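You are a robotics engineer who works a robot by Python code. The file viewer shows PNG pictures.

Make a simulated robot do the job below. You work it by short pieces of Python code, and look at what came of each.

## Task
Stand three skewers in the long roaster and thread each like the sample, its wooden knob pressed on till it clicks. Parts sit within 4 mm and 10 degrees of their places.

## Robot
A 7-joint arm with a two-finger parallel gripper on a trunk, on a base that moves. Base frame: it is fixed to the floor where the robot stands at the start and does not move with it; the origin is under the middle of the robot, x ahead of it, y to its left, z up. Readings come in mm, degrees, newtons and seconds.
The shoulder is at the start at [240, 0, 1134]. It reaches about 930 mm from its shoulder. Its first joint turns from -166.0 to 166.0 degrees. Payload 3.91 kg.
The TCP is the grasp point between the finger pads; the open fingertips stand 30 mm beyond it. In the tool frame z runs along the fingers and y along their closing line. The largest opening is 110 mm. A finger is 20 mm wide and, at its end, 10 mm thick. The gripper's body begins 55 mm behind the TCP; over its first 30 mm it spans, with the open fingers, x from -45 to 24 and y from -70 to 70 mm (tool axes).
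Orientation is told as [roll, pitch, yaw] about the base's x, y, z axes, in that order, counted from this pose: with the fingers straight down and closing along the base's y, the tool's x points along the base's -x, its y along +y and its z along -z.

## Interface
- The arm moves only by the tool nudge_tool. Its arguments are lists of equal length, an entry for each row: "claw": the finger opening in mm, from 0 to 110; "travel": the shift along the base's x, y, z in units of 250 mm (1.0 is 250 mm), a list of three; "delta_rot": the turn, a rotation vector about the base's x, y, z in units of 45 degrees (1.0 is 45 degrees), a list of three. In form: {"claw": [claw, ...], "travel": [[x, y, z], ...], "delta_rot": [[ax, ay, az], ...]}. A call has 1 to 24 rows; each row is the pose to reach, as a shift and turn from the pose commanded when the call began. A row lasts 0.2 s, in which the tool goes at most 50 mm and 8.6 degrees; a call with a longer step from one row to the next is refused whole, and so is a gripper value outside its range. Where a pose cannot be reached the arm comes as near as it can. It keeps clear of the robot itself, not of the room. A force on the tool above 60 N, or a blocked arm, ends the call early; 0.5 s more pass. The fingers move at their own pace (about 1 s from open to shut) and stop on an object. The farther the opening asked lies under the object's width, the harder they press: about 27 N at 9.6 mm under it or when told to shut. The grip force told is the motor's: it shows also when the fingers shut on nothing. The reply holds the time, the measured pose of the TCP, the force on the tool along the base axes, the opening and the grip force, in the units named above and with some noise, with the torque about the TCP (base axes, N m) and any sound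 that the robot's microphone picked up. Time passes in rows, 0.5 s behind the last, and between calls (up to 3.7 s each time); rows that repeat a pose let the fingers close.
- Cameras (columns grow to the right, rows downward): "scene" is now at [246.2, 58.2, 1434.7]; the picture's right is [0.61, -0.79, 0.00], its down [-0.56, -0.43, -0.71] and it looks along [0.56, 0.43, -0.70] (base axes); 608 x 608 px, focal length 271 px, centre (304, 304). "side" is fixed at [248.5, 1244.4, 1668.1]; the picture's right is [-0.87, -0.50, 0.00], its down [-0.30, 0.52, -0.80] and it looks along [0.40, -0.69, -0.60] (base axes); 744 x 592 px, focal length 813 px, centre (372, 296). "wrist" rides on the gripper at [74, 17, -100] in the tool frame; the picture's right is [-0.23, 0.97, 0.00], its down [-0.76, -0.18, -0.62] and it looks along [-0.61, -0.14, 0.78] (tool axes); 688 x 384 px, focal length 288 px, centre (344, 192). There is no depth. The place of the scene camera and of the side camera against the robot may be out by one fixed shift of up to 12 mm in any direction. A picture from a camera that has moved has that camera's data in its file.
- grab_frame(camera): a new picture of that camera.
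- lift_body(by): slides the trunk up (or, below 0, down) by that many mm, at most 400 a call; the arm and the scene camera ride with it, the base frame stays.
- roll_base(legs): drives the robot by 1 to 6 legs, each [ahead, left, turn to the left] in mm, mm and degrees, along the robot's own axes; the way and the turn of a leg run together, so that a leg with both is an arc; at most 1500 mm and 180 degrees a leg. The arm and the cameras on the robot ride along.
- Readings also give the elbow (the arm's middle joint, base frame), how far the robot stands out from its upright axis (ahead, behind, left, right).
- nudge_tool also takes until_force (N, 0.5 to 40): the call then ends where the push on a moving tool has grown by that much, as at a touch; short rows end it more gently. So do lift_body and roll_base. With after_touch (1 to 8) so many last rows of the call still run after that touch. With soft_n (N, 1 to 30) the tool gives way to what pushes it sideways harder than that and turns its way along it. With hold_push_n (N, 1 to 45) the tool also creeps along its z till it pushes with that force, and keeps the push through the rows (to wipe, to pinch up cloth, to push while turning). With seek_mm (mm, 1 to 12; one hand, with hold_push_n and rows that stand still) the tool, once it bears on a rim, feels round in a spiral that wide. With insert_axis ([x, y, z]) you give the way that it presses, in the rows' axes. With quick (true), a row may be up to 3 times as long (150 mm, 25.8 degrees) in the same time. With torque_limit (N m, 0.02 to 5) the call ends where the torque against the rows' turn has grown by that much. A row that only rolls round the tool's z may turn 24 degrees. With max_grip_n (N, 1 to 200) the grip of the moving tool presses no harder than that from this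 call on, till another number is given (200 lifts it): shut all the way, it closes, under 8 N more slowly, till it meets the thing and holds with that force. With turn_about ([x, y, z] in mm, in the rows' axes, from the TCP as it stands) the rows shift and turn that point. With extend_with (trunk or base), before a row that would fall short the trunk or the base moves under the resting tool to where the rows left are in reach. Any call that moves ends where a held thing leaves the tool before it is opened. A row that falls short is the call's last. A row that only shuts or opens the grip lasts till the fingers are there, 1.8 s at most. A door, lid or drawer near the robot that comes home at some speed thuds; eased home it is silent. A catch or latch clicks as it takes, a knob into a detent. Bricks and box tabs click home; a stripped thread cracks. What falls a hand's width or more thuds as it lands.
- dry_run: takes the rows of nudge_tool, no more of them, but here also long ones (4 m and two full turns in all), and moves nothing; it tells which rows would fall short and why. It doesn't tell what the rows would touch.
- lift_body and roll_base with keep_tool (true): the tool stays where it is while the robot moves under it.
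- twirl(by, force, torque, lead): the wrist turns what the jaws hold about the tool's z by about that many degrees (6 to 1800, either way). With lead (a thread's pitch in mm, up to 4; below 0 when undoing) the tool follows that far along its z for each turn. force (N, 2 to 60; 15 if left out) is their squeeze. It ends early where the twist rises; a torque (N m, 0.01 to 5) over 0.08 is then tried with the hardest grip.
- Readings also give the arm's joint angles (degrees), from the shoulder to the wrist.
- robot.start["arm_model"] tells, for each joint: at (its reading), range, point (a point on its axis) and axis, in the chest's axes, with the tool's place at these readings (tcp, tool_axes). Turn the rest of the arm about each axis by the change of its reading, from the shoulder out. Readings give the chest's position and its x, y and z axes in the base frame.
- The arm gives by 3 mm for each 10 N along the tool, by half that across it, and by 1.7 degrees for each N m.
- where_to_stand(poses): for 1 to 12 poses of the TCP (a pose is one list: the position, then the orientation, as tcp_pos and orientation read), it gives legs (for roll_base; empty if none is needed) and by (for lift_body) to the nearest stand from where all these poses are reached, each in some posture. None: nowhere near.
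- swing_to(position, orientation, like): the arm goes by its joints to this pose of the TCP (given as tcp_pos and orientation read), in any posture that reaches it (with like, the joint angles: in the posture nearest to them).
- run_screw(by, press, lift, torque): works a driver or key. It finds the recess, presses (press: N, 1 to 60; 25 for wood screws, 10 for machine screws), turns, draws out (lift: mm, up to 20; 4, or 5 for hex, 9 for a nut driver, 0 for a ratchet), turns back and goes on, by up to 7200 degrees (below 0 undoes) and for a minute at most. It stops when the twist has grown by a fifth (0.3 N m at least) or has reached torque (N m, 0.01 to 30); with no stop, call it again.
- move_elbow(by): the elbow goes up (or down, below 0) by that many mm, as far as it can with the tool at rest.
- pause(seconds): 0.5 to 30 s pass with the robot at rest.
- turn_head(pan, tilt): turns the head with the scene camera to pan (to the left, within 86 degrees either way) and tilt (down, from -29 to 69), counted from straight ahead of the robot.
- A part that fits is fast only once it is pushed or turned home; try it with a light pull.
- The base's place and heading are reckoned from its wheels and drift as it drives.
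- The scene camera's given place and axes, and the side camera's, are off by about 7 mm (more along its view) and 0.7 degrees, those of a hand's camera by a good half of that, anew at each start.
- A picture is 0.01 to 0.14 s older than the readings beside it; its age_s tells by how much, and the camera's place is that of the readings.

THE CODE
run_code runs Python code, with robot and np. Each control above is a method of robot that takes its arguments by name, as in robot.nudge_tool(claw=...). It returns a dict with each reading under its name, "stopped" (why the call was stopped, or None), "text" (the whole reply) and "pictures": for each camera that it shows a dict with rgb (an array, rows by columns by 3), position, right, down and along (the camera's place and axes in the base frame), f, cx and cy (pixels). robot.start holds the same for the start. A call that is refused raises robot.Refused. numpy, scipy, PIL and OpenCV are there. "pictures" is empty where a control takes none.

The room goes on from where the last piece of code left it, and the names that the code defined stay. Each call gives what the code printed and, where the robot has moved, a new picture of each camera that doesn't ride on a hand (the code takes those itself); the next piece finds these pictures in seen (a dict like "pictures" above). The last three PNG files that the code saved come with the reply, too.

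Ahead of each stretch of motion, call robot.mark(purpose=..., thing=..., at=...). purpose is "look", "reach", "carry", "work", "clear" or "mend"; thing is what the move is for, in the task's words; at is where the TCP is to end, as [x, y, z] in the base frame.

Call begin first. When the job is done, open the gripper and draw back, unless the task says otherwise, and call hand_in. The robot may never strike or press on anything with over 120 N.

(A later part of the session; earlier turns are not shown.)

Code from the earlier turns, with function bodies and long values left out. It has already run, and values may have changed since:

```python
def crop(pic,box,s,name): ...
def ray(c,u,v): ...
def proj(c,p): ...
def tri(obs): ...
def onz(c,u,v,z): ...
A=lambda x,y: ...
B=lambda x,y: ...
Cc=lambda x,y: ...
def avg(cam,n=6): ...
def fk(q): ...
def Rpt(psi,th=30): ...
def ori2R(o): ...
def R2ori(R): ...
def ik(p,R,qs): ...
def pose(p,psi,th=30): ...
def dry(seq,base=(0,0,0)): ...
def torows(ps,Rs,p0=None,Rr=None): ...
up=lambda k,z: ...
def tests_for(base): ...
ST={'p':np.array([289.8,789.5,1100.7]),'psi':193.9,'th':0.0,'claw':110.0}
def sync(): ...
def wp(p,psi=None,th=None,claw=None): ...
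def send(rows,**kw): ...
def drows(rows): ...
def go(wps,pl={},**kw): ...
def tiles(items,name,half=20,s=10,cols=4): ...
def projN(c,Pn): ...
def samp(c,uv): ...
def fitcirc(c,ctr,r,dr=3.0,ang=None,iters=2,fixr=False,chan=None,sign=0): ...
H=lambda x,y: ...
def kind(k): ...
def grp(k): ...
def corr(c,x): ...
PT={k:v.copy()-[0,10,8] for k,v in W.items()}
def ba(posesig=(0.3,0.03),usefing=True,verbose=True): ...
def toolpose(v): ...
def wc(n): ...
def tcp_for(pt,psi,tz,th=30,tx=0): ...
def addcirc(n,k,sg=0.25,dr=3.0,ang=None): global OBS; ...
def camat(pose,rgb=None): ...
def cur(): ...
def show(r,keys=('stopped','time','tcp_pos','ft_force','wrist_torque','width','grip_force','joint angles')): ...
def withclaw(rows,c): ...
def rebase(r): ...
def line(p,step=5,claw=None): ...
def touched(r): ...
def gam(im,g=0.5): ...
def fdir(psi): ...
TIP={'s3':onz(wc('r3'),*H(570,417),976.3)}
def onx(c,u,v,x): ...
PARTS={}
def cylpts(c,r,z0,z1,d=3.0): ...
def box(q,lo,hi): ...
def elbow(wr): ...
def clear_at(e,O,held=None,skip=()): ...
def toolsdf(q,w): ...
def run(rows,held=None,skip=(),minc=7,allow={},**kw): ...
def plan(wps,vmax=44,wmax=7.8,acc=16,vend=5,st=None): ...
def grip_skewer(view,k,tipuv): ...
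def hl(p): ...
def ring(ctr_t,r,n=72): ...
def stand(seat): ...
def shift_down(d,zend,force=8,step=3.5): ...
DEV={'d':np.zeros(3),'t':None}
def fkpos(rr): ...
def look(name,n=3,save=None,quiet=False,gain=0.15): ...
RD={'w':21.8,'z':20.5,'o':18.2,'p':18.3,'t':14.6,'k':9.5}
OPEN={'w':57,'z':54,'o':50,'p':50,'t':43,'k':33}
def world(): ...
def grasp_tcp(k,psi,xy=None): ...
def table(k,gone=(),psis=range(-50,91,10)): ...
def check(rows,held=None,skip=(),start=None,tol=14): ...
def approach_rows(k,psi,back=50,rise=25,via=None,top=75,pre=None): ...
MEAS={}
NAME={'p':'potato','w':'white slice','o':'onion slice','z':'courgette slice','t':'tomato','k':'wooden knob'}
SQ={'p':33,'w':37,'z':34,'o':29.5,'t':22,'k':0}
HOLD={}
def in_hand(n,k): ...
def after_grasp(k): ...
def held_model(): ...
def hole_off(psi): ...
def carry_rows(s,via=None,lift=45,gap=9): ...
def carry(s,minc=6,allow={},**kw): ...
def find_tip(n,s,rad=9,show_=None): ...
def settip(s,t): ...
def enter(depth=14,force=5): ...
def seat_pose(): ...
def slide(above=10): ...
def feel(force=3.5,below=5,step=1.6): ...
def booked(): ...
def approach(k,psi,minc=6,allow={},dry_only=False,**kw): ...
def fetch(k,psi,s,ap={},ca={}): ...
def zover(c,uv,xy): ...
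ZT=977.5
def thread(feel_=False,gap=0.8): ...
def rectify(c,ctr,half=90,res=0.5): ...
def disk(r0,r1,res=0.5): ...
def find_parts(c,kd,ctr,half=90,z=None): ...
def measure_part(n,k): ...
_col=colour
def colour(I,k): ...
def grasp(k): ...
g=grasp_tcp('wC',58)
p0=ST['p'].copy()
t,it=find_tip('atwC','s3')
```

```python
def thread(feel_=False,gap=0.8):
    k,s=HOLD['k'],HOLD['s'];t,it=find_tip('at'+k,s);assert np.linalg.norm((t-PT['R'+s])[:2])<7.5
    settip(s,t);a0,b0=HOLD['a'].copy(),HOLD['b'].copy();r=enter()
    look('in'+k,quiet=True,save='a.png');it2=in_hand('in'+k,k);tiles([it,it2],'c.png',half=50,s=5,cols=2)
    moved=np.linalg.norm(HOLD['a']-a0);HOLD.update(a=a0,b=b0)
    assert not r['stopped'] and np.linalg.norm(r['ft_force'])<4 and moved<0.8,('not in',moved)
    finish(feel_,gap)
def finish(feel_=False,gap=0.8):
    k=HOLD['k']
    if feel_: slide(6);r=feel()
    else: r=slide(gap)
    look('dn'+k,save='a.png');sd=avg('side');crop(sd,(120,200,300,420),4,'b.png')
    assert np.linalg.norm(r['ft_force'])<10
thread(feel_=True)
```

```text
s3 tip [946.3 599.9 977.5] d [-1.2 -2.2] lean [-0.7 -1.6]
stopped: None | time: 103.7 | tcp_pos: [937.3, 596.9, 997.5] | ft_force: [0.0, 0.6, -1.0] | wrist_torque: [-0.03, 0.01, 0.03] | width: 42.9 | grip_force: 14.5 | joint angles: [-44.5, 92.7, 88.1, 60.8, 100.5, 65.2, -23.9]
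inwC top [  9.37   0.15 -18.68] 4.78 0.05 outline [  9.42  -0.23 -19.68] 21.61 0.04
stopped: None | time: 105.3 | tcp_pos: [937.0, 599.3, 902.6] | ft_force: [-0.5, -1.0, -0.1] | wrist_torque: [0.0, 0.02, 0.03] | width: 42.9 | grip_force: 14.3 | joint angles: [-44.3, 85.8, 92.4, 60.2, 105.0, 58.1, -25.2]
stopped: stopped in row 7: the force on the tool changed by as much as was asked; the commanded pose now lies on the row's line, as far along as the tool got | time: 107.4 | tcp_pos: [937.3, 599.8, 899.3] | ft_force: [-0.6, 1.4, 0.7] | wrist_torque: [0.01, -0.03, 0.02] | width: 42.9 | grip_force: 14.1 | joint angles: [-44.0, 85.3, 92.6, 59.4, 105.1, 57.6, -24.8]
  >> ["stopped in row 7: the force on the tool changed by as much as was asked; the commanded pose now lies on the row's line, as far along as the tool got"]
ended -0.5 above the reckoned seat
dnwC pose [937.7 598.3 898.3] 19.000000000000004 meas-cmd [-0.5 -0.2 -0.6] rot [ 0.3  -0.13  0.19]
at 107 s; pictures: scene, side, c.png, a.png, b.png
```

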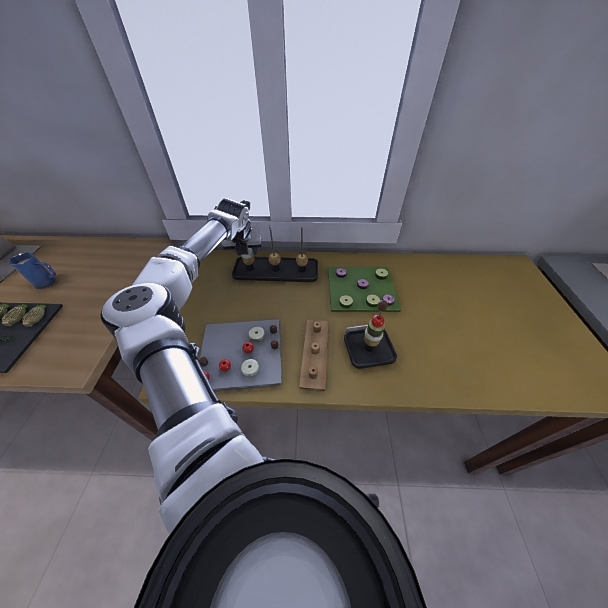

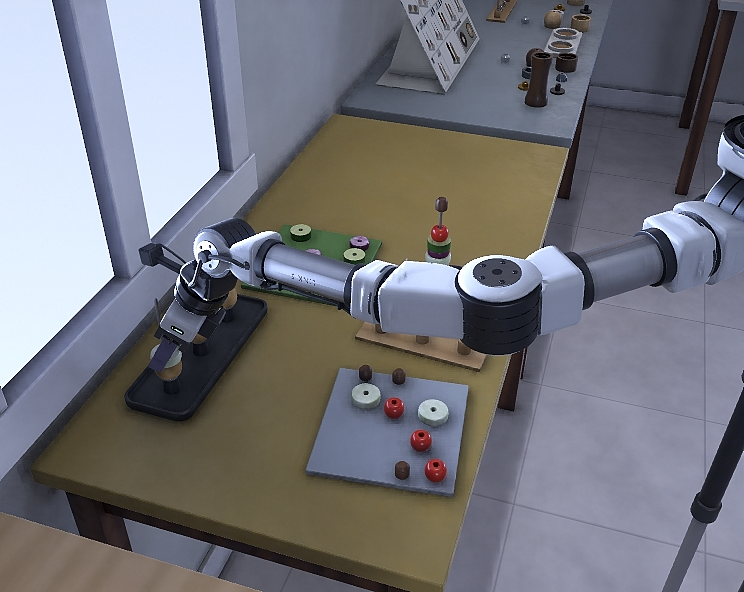

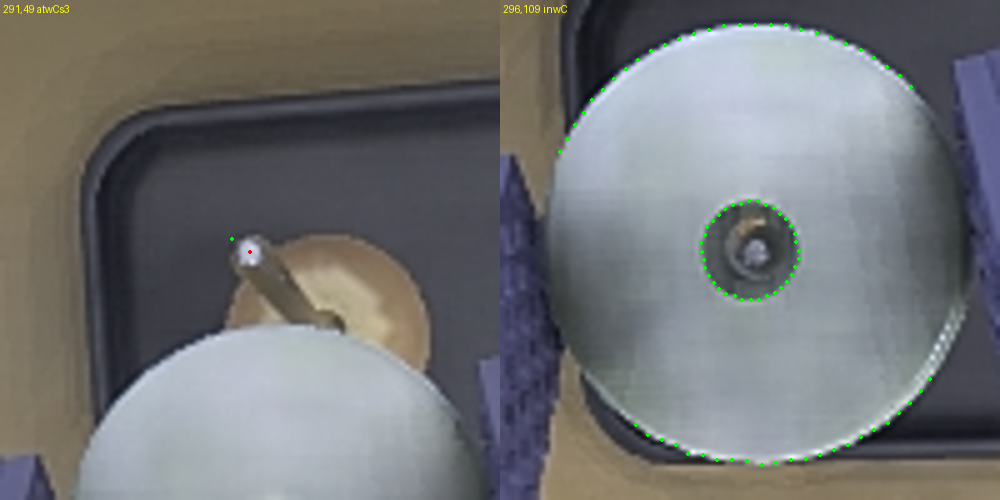

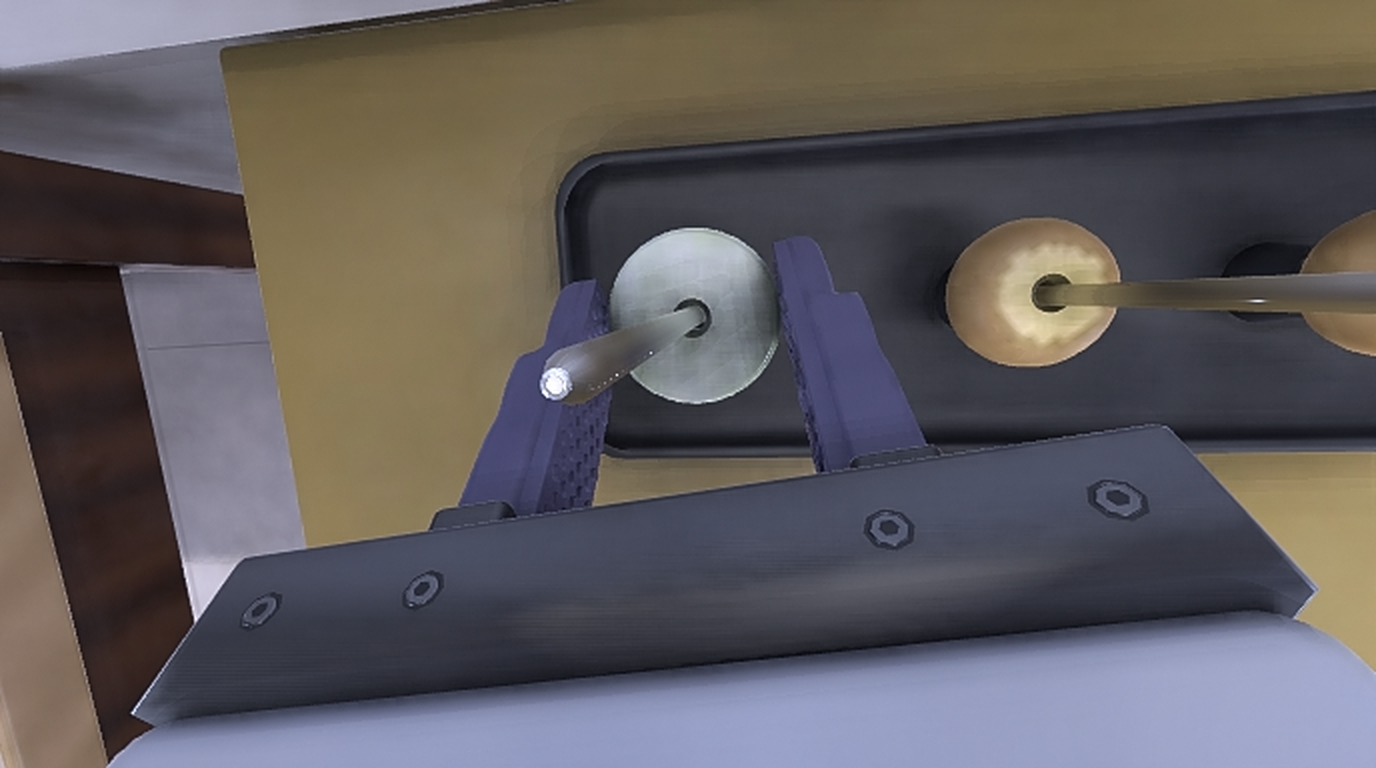

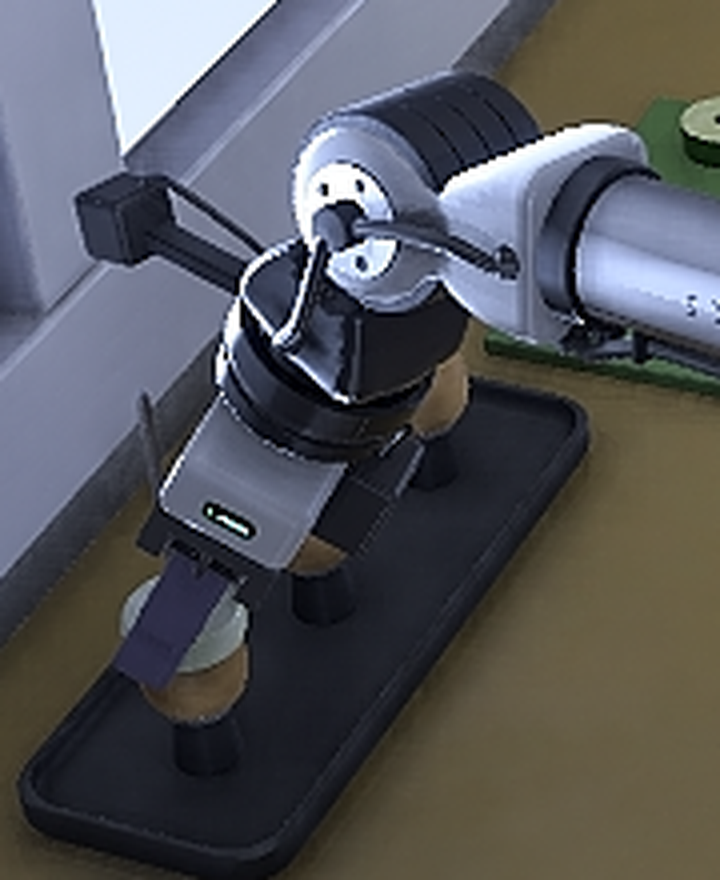

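```python
settip('s3',onz(wc('dnwC'),*H(555,383),ZT));settip('s2',onz(wc('atwC'),*H(992,160),ZT));print(TIP)
fetch('wA',-27,'s2')
```

```text
{'s3': array([946.44623189, 601.35719958, 977.5       ]), 's2': array([965.83943837, 521.02477408, 977.5       ]), 's1': array([980.90203875, 425.19921422, 977.5       ])}
rows 12 every row is in reach near: {'body-rods3': (13.7, np.float64(0.0)), 'body-rods2': (12.9, np.float64(0.0)), 'finger-ons3p': (7.2, np.float64(0.0)), 'finger-ons3w': (4.5, np.float64(0.0)), 'finger-wA': (12.9, np.float64(12.0))}
stopped: None | time: 110.9 | tcp_pos: [676.1, 481.3, 863.9] | ft_force: [-0.4, 0.2, -0.5] | wrist_torque: [0.0, 0.0, 0.02] | width: 57.5 | grip_force: 0.1 | joint angles: [-85.7, 82.9, 100.6, 117.7, 96.9, 54.3, 9.1]
prewA pose [676.  480.5 864.5] -27.0 meas-cmd [-1.1 -2.6  0.1] rot [ 0.09 -0.11  0.33]
wA seen at [683.2 479.6 822.3] d [-0.7  0.3] r 4.75 rms 0.06 score 0.56
near {'finger-kB': 13.9}
stopped: stopped in row 6: the force on the tool changed by as much as was asked; the commanded pose now lies on the row's line, as far along as the tool got | time: 112.8 | tcp_pos: [676.6, 485.0, 842.1] | ft_force: [-0.5, -0.6, 1.3] | wrist_torque: [0.01, -0.01, 0.0] | width: 42.7 | grip_force: 15.5 | joint angles: [-85.7, 81.2, 102.9, 116.1, 98.6, 52.7, 10.3]
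  >> ["stopped in row 6: the force on the tool changed by as much as was asked; the commanded pose now lies on the row's line, as far along as the tool got"]
stopwA pose [676.5 483.8 841.9] -27.0 meas-cmd [-0.1 -0.3 -0.2] rot [ 0.05 -0.08  0.34]
Traceback (most recent call last):
  File "code60", line 3, in <module>
    fetch('wA',-27,'s2')
    ~~~~~^^^^^^^^^^^^^^^
  File "code49", line 5, in fetch
    grasp(k);r=LOG[-1]['r']
    ~~~~~^^^
  File "code56", line 19, in grasp
    ST['p'][2]=(r['tcp_pos'][2]+fkpos(r)[2])/2;ST['claw']=r['width'];sync();look('stop'+k,save='a.png');raise RuntimeError('touched on the way down')
                                                                                                        ^^^^^^^^^^^^^^^^^^^^^^^^^^^^^^^^^^^^^^^^^^^^^
RuntimeError: touched on the way down
at 113 s; pictures: scene, side, b.png, a.png
```

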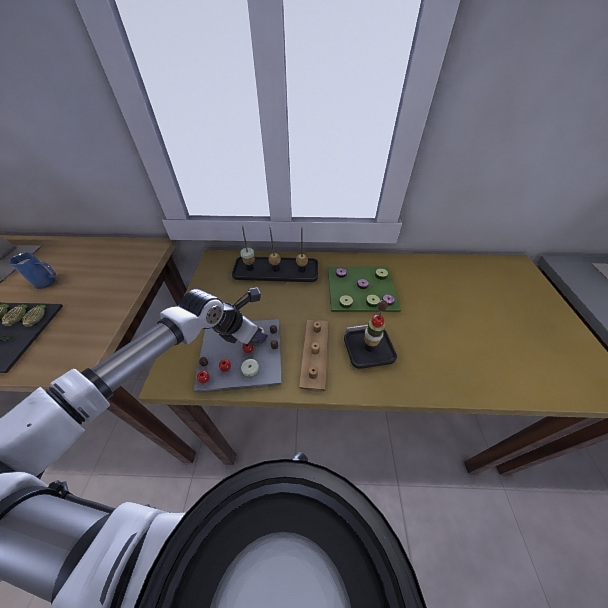

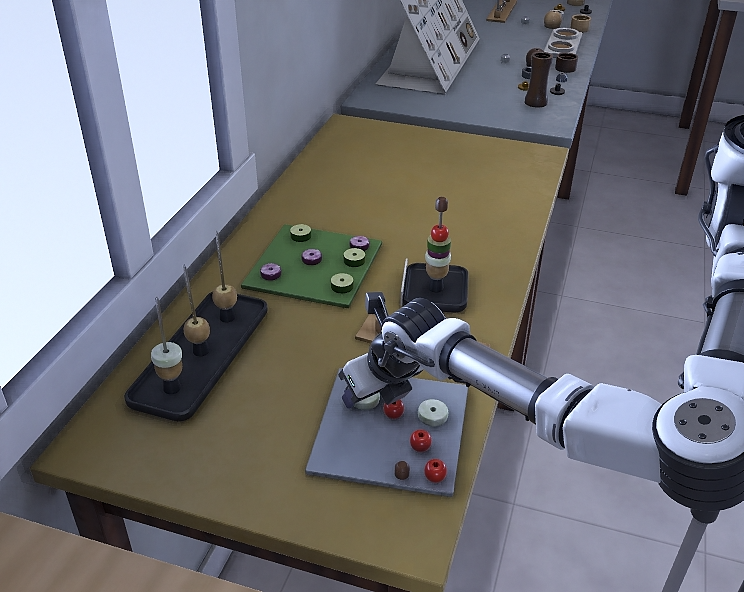

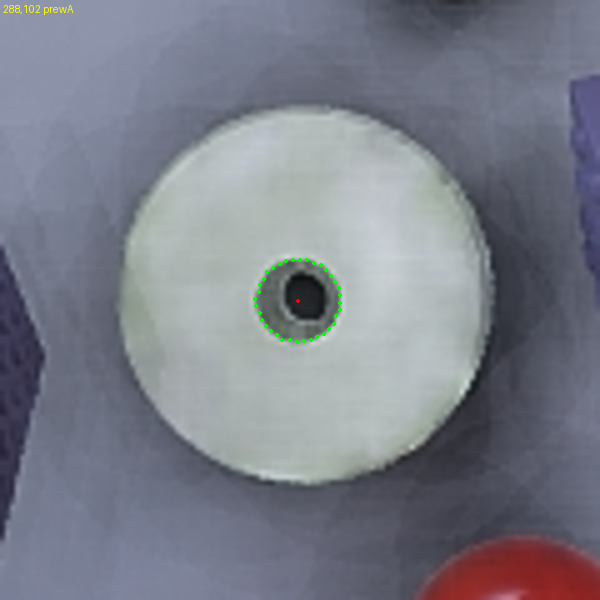

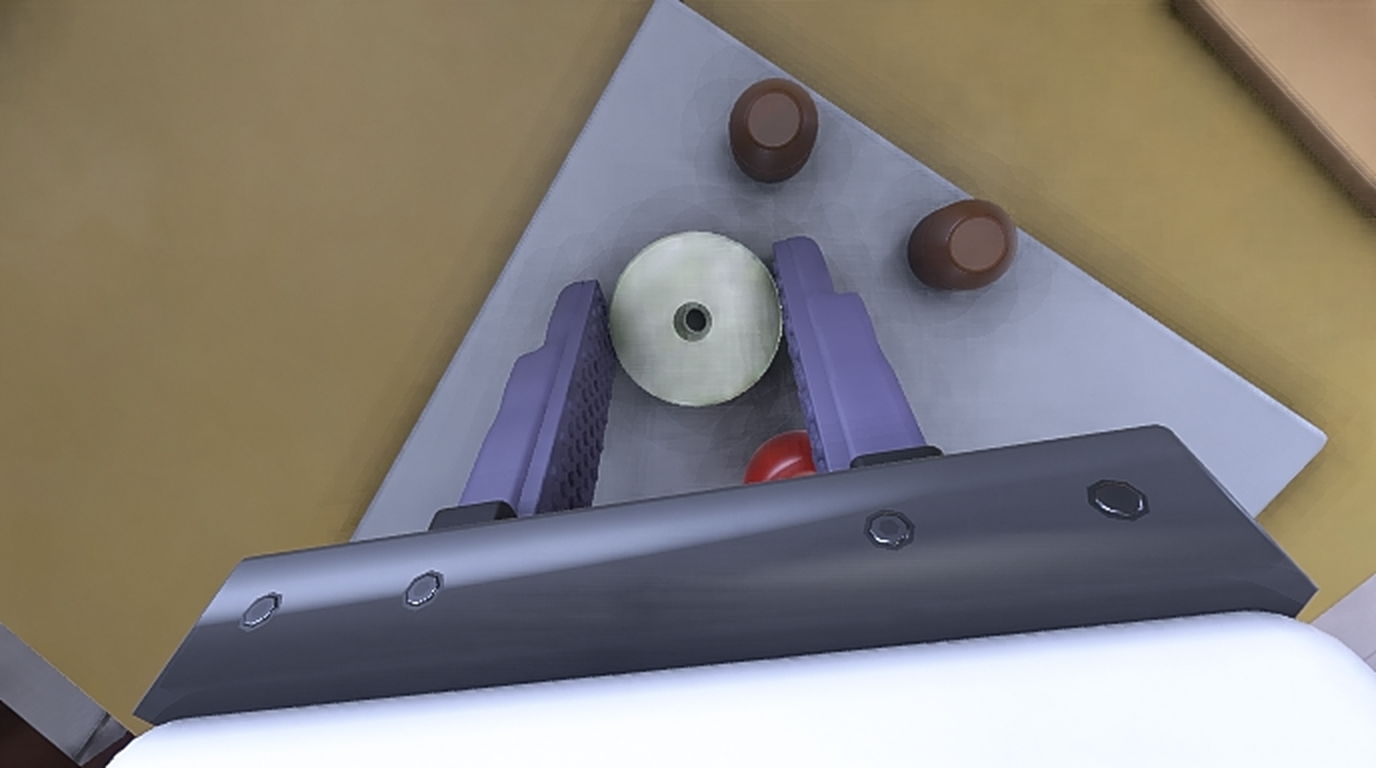

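```python
def grasp(k):
    psi=ST['psi'];g=grasp_tcp(k,psi,MEAS[k]);cmd=g-0.5*DEV['d']
    robot.mark(purpose='reach',thing=NAME[k[0]],at=g.round().tolist())
    rows=plan([wp(cmd+[0,0,8],claw=OPEN[k[0]]),wp(cmd)],vmax=5,wmax=1,acc=3,vend=0.8);w=check(rows,skip=(k,));print('near',{f'{a}-{b}':v[0] for (a,b),v in w.items()})
    assert all(v[0]>3 for v in w.values()),w
    r=send(withclaw(rows,SQ[k[0]]),until_force=7);show(r)
    if r['stopped']:
        ST['p'][2]=(r['tcp_pos'][2]+fkpos(r)[2])/2;sync()
        if not(r['grip_force']>7 and abs(ST['p'][2]-cmd[2])<3):
            ST['claw']=OPEN[k[0]];look('stop'+k,save='a.png');raise RuntimeError('touched on the way down')
    assert r['grip_force']>7 and np.linalg.norm(r['ft_force'])<8,'odd grip'
    return after_grasp(k)
ST['claw']=SQ['w'];after_grasp('wA')
carry('s2')
t,it=find_tip('atwA','s2');tiles([it],'c.png',half=16,s=12,cols=1)
```

```text
gotwA pose [676.5 483.8 841.9] -27.0 meas-cmd [-0.1 -0.3 -0.2] rot [ 0.05 -0.08  0.34]
gotwA top [  8.48   0.25 -19.6 ] 4.8 0.05 outline [  8.53  -0.2  -20.6 ] 21.6 0.08
rows 12 near: {'held-tA': 13.5, 'held-rods2': 13.7}
stopped: None | time: 115.7 | tcp_pos: [927.0, 509.4, 1018.6] | ft_force: [0.3, -0.6, -0.6] | wrist_torque: [0.01, -0.06, -0.03] | width: 42.3 | grip_force: 15.2 | joint angles: [-45.8, 97.5, 90.7, 74.9, 98.2, 65.5, -32.9]
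atwA pose [ 927.1  509.2 1018.9] 14.000000000000002 meas-cmd [ 2.3 -2.  -2.4] rot [-0.11  0.02  0.39]
atwA top [  8.45   0.29 -19.6 ] 4.8 0.07 outline [  8.46  -0.12 -20.6 ] 21.74 0.08
s2 tip [966.  519.4 977.5] d [ 0.1 -1.6] lean [1.9 5.5]
at 116 s; pictures: scene, side, a.png, b.png, c.png
```

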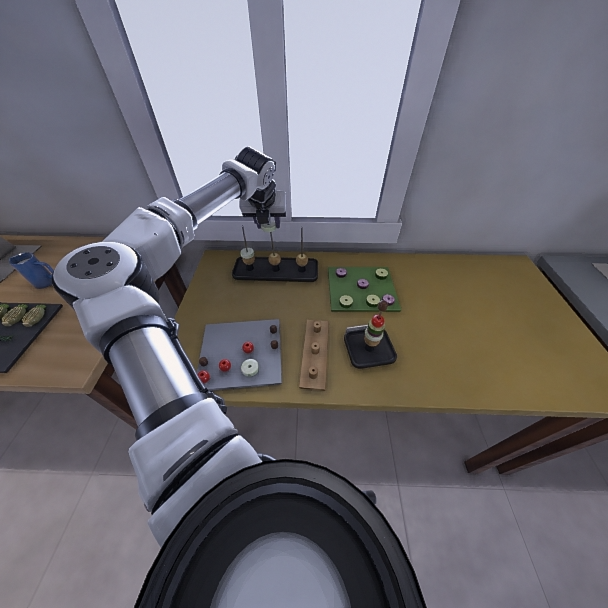

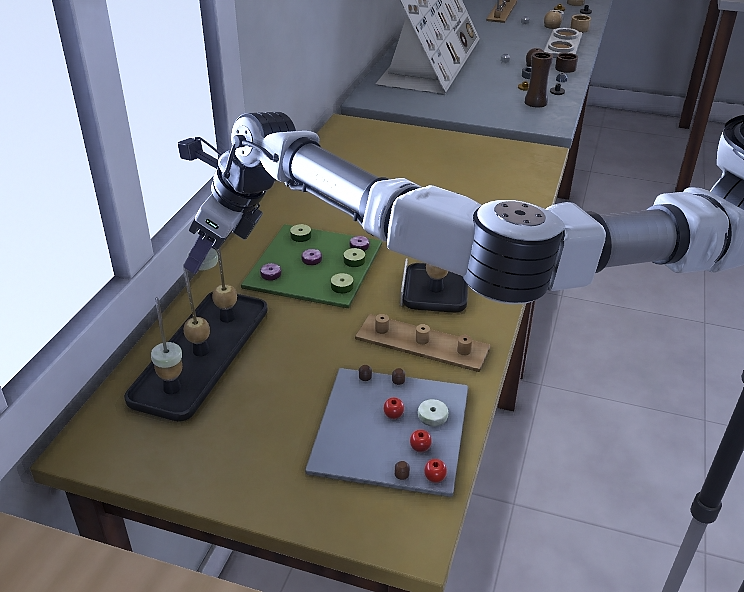

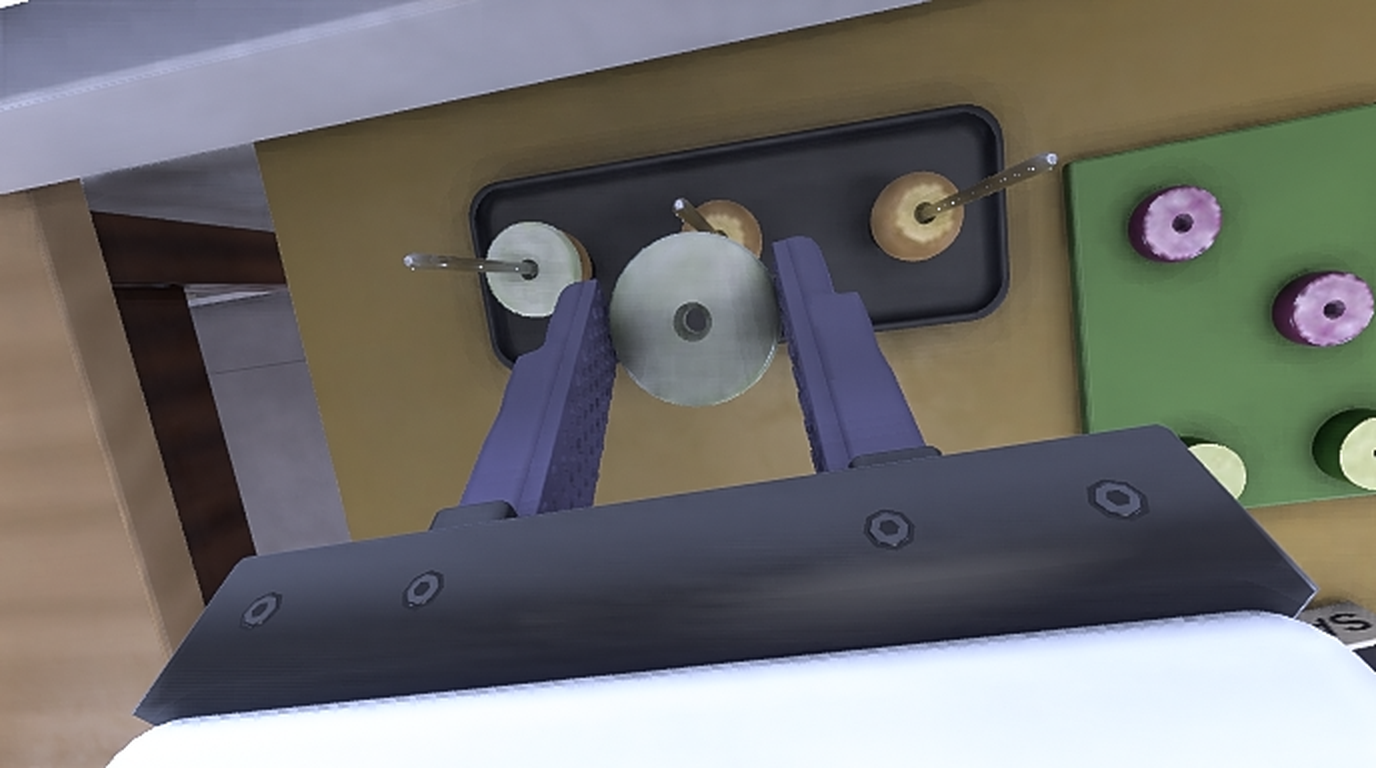

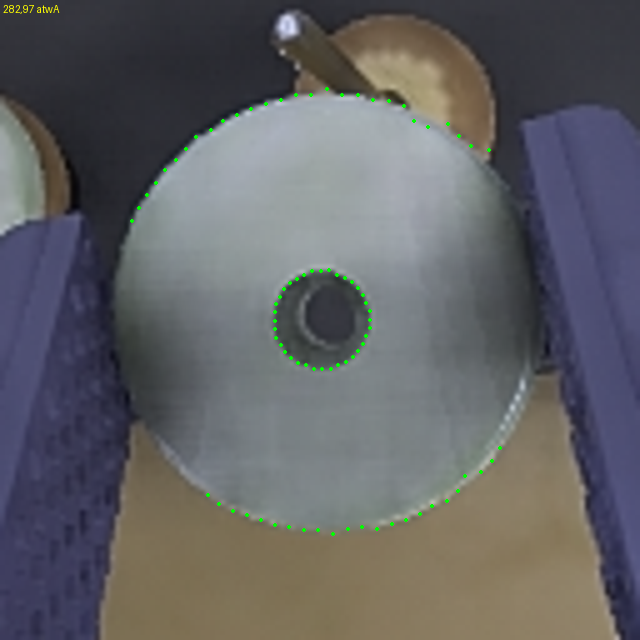

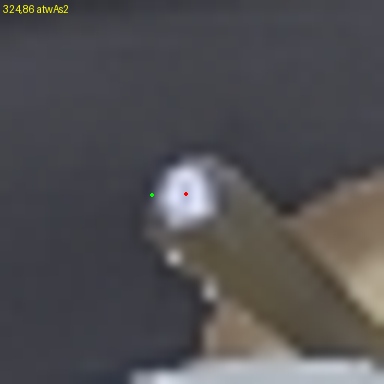

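```python
ST['p'][2]-=1.4;DEV['d'][2]+=1.2;sync()
settip('s1',onz(wc('atwA'),*H(1051,160),ZT));print(TIP['s1'])
thread()
booked();table('wB',psis=range(0,71,5));approach('wB',58,dry_only=True)
```

```text
[980.79587033 424.49773341 977.5       ]
s2 tip [966.  519.4 977.5] d [ 0.1 -1.6] lean [1.9 5.5]
stopped: None | time: 118.2 | tcp_pos: [956.3, 518.2, 998.3] | ft_force: [0.1, 0.8, -0.9] | wrist_torque: [0.01, 0.03, -0.01] | width: 42.3 | grip_force: 15.4 | joint angles: [-40.9, 95.3, 91.7, 66.0, 98.3, 63.8, -28.6]
inwA top [  8.45   0.29 -19.6 ] 4.8 0.06 outline [  8.48  -0.09 -20.6 ] 21.73 0.06
stopped: None | time: 119.8 | tcp_pos: [955.8, 512.5, 898.2] | ft_force: [0.3, -0.8, -0.7] | wrist_torque: [-0.05, -0.03, 0.01] | width: 42.3 | grip_force: 15.0 | joint angles: [-40.3, 88.1, 96.9, 66.2, 104.2, 56.6, -31.8]
dnwA pose [955.8 511.5 899.4] 14.000000000000002 meas-cmd [-0.1 -0.3 -1.9] rot [-0.07  0.03  0.31]
wB 0:4 5:5 10:7 15:9 20:8 25:7 30:6 35:6 40:7 45:9 50:11 55:14 60:17 65:14 70:10
rows 13 every row is in reach near: {'finger-ons2p': (8.1, np.float64(0.0)), 'finger-ons2w': (5.0, np.float64(0.0)), 'finger-wB': (12.9, np.float64(13.0))}
at 120 s; pictures: scene, side, c.png, a.png, b.png
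```

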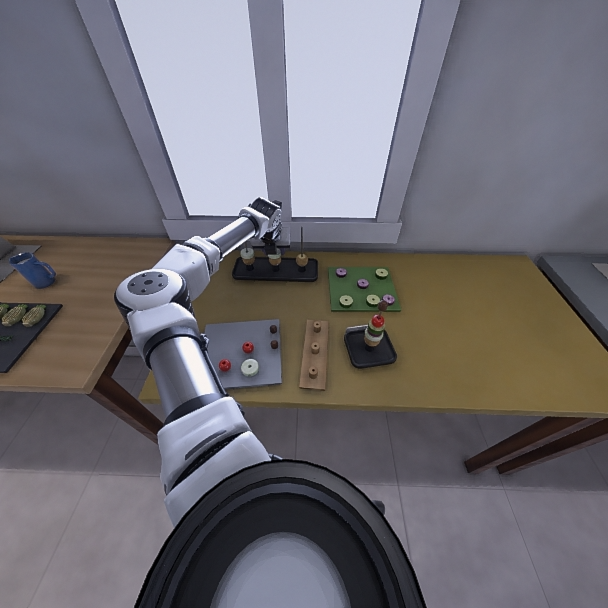

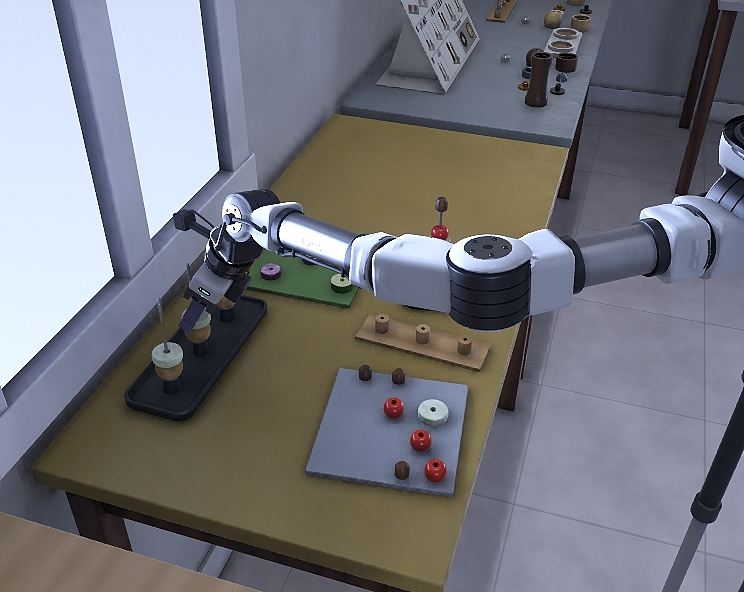

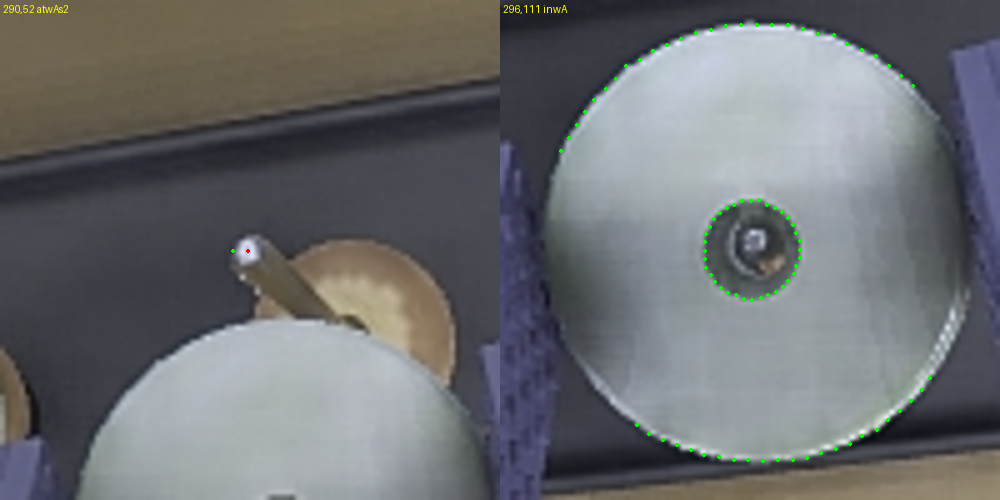

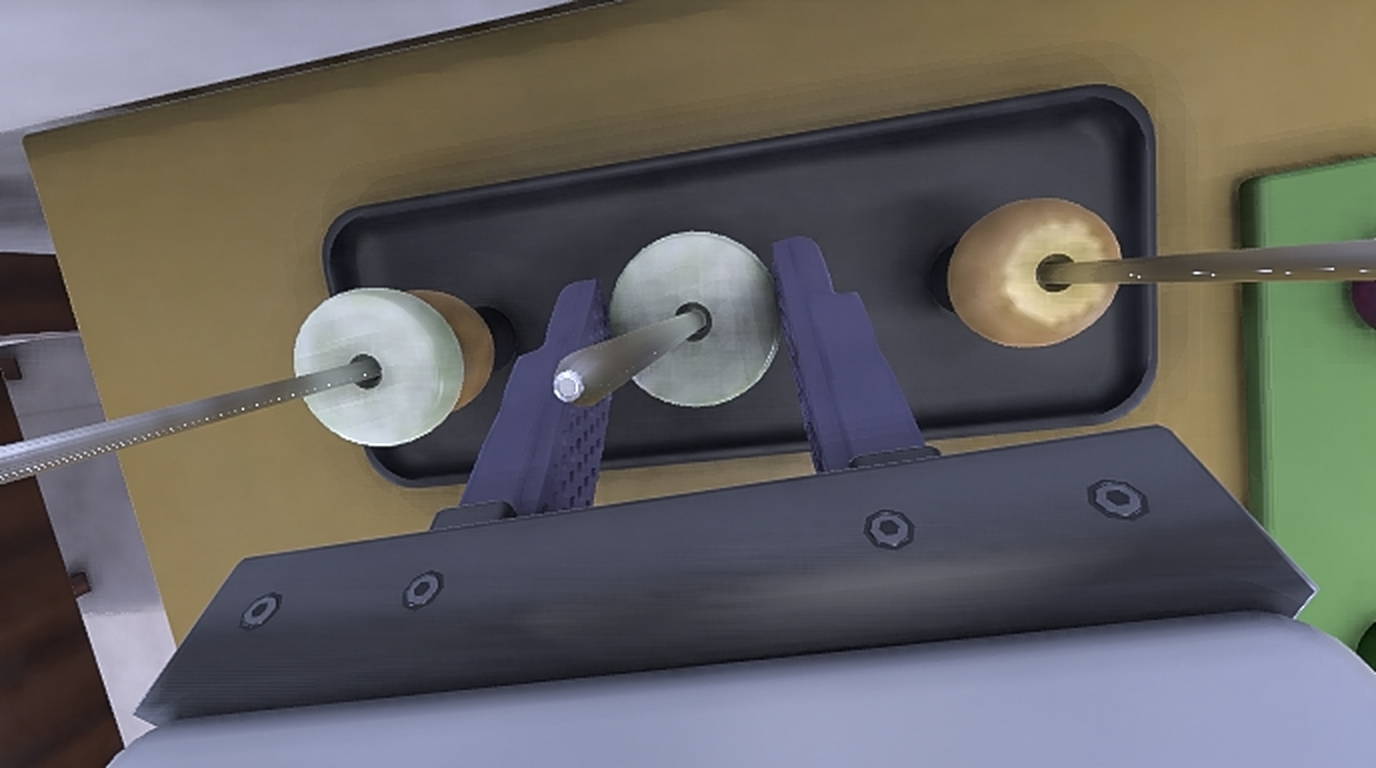

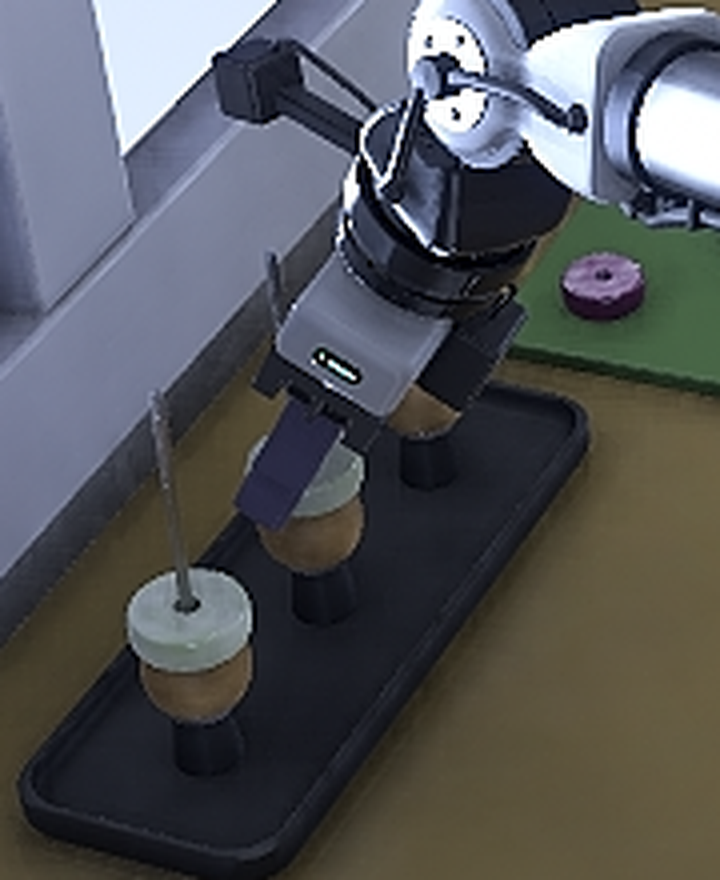

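```python
ST['p'][2]-=0.7;sync()
settip('s2',onz(wc('dnwA'),*H(568,386),ZT))
fetch('wB',57,'s1')
```

```text
rows 13 every row is in reach near: {'body-rods2': (13.5, np.float64(0.0)), 'finger-ons2p': (7.8, np.float64(0.0)), 'finger-ons2w': (5.0, np.float64(0.0)), 'finger-wB': (12.9, np.float64(13.0))}
stopped: None | time: 123.6 | tcp_pos: [579.0, 456.5, 862.6] | ft_force: [0.4, -0.8, 0.2] | wrist_torque: [-0.01, 0.0, -0.03] | width: 57.3 | grip_force: 0.2 | joint angles: [-79.4, 90.5, 109.7, 141.9, 134.0, 87.6, -111.1]
prewB pose [579.3 455.3 863.9] 57.00000000000001 meas-cmd [ 0.3  2.7 -0.6] rot [-0.03 -0.07  0.18]
wB seen at [582.2 460.6 822.3] d [-1.   1.1] r 4.73 rms 0.05 score 0.55
near {}
stopped: None | time: 125.8 | tcp_pos: [577.8, 454.5, 842.6] | ft_force: [-0.6, 0.0, -0.5] | wrist_torque: [0.01, 0.03, 0.0] | width: 42.6 | grip_force: 15.3 | joint angles: [-78.8, 88.7, 113.3, 140.8, 137.7, 86.9, -112.0]
gotwB pose [578.5 453.5 842.2] 57.00000000000001 meas-cmd [0.7 0.5 1.8] rot [-0.01 -0.03  0.21]
gotwB top [  7.75   0.1  -19.86] 4.75 0.06 outline [  7.82  -0.27 -20.86] 21.51 0.08
rows 14 near: {'held-rods1': 13.7}
stopped: None | time: 129.0 | tcp_pos: [940.1, 414.1, 1022.7] | ft_force: [0.4, -0.1, -0.2] | wrist_torque: [-0.01, -0.01, -0.03] | width: 42.6 | grip_force: 14.8 | joint angles: [-39.3, 96.3, 87.9, 79.2, 103.6, 70.1, -41.5]
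atwB pose [ 941.   414.  1023.1] 12.0 meas-cmd [ 0.6 -2.3  2.1] rot [0.07 0.08 0.44]
atwB top [  7.71   0.08 -19.86] 4.77 0.04 outline [  7.82  -0.23 -20.86] 21.6 0.09
s1 tip [981.  424.3 977.5] d [ 0.2 -0.2] lean [ 0.1 -0.9]
at 129 s; pictures: scene, side, a.png, b.png, c.png
```

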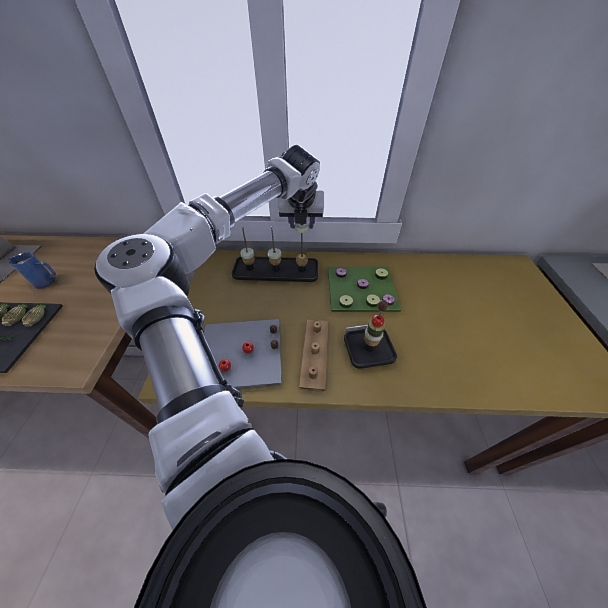

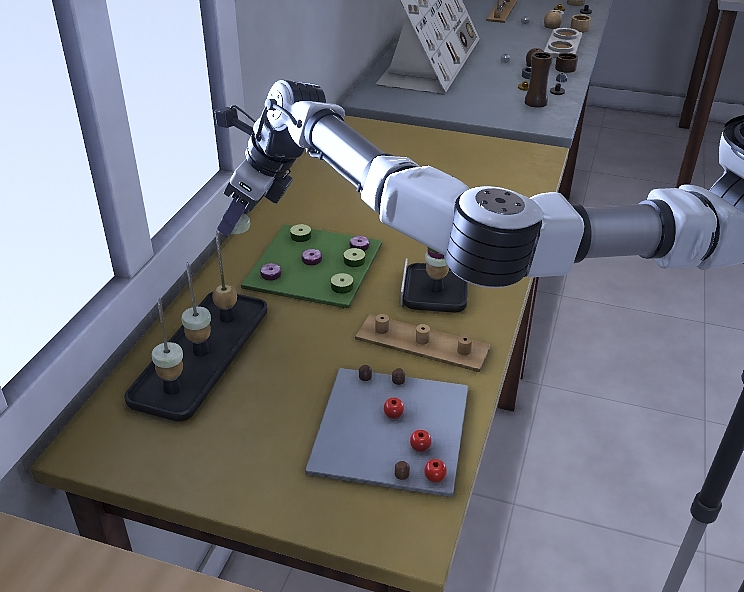

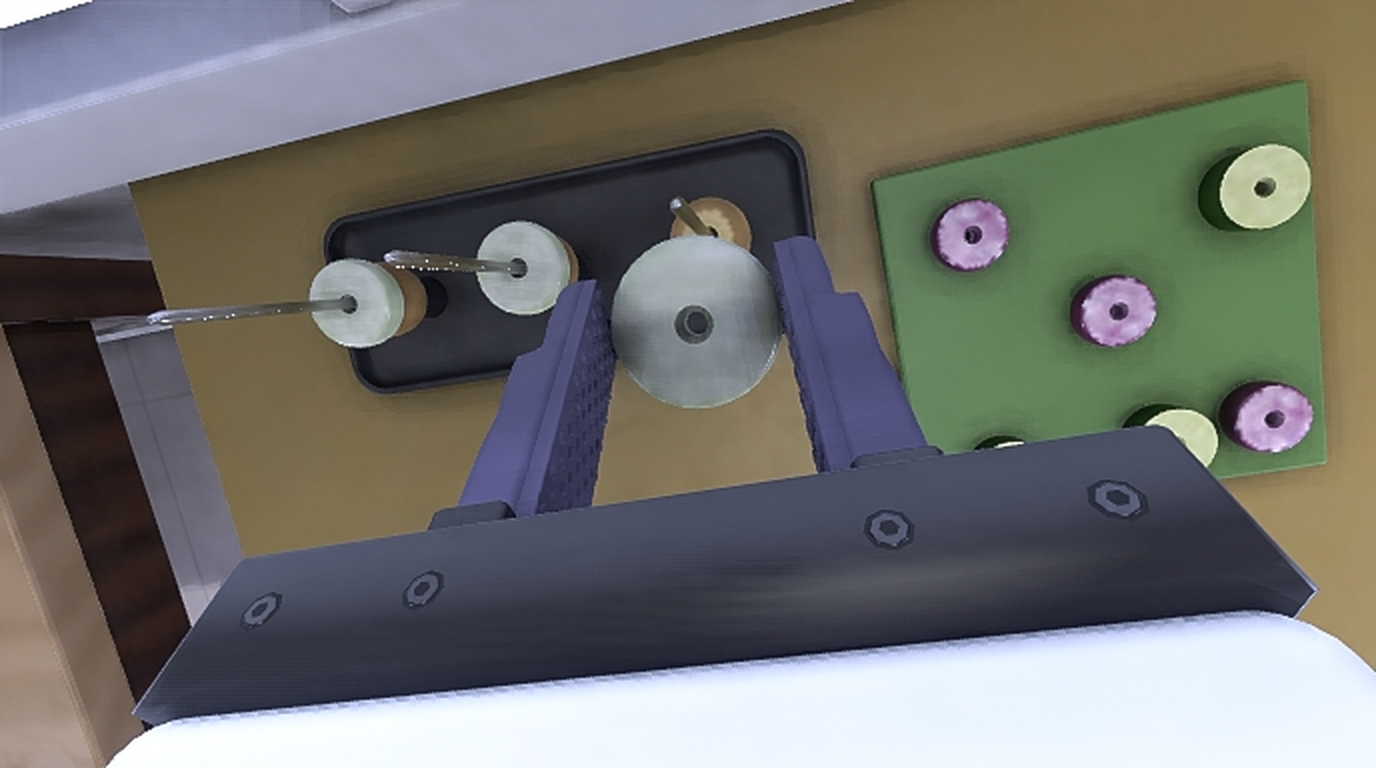

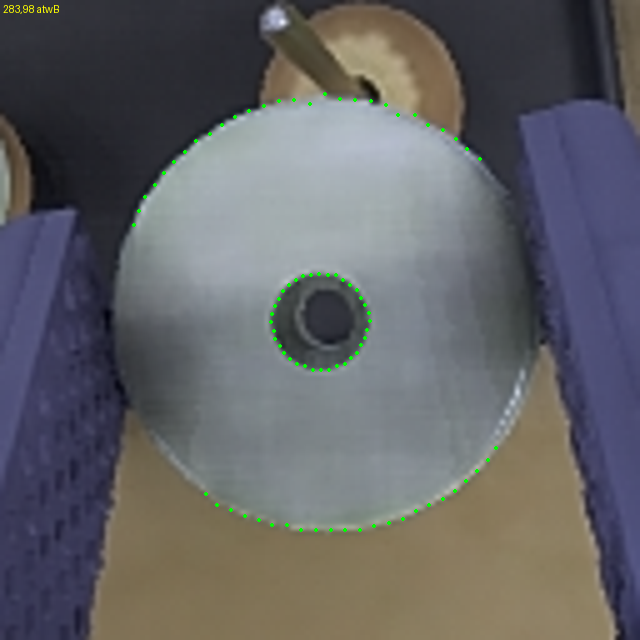

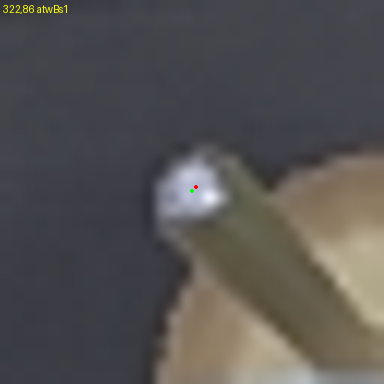

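```python
thread(gap=0.4)
booked();table('oC',psis=range(-20,41,10));table('oB',psis=range(-30,21,10));table('oA',('oB','oC'),psis=range(-75,-34,5))
approach('oC',10,dry_only=True)
```

```text
s1 tip [981.  424.3 977.5] d [ 0.2 -0.2] lean [ 0.1 -0.9]
stopped: None | time: 131.6 | tcp_pos: [973.3, 425.2, 997.7] | ft_force: [0.0, 0.4, 0.2] | wrist_torque: [-0.03, 0.0, 0.04] | width: 42.6 | grip_force: 15.3 | joint angles: [-34.7, 93.9, 89.4, 70.0, 104.1, 67.4, -37.1]
inwB top [  7.72   0.08 -19.86] 4.77 0.04 outline [  7.83  -0.21 -20.86] 21.61 0.08
stopped: None | time: 133.3 | tcp_pos: [971.4, 425.2, 900.4] | ft_force: [0.4, 0.0, 0.0] | wrist_torque: [0.02, 0.02, 0.02] | width: 42.6 | grip_force: 14.9 | joint angles: [-34.5, 86.8, 94.7, 69.7, 110.2, 60.3, -39.8]
dnwB pose [972.2 423.6 900.7] 12.0 meas-cmd [-1.2  0.  -0.2] rot [0.03 0.   0.36]
oC -20:29 -10:27 0:27 10:29 20:34 30:39 40:45
oB -30:18 -20:22 -10:28 0:27 10:25 20:23
oA -75:22 -70:24 -65:21 -60:19 -55:17 -50:15 -45:13 -40:6 -35:-2
rows 8 every row is in reach near: {'body-rods1': (12.5, np.float64(0.0)), 'finger-ons1p': (8.4, np.float64(0.0)), 'finger-ons1w': (4.6, np.float64(0.5))}
at 133 s; pictures: scene, side, c.png, a.png, b.png
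```

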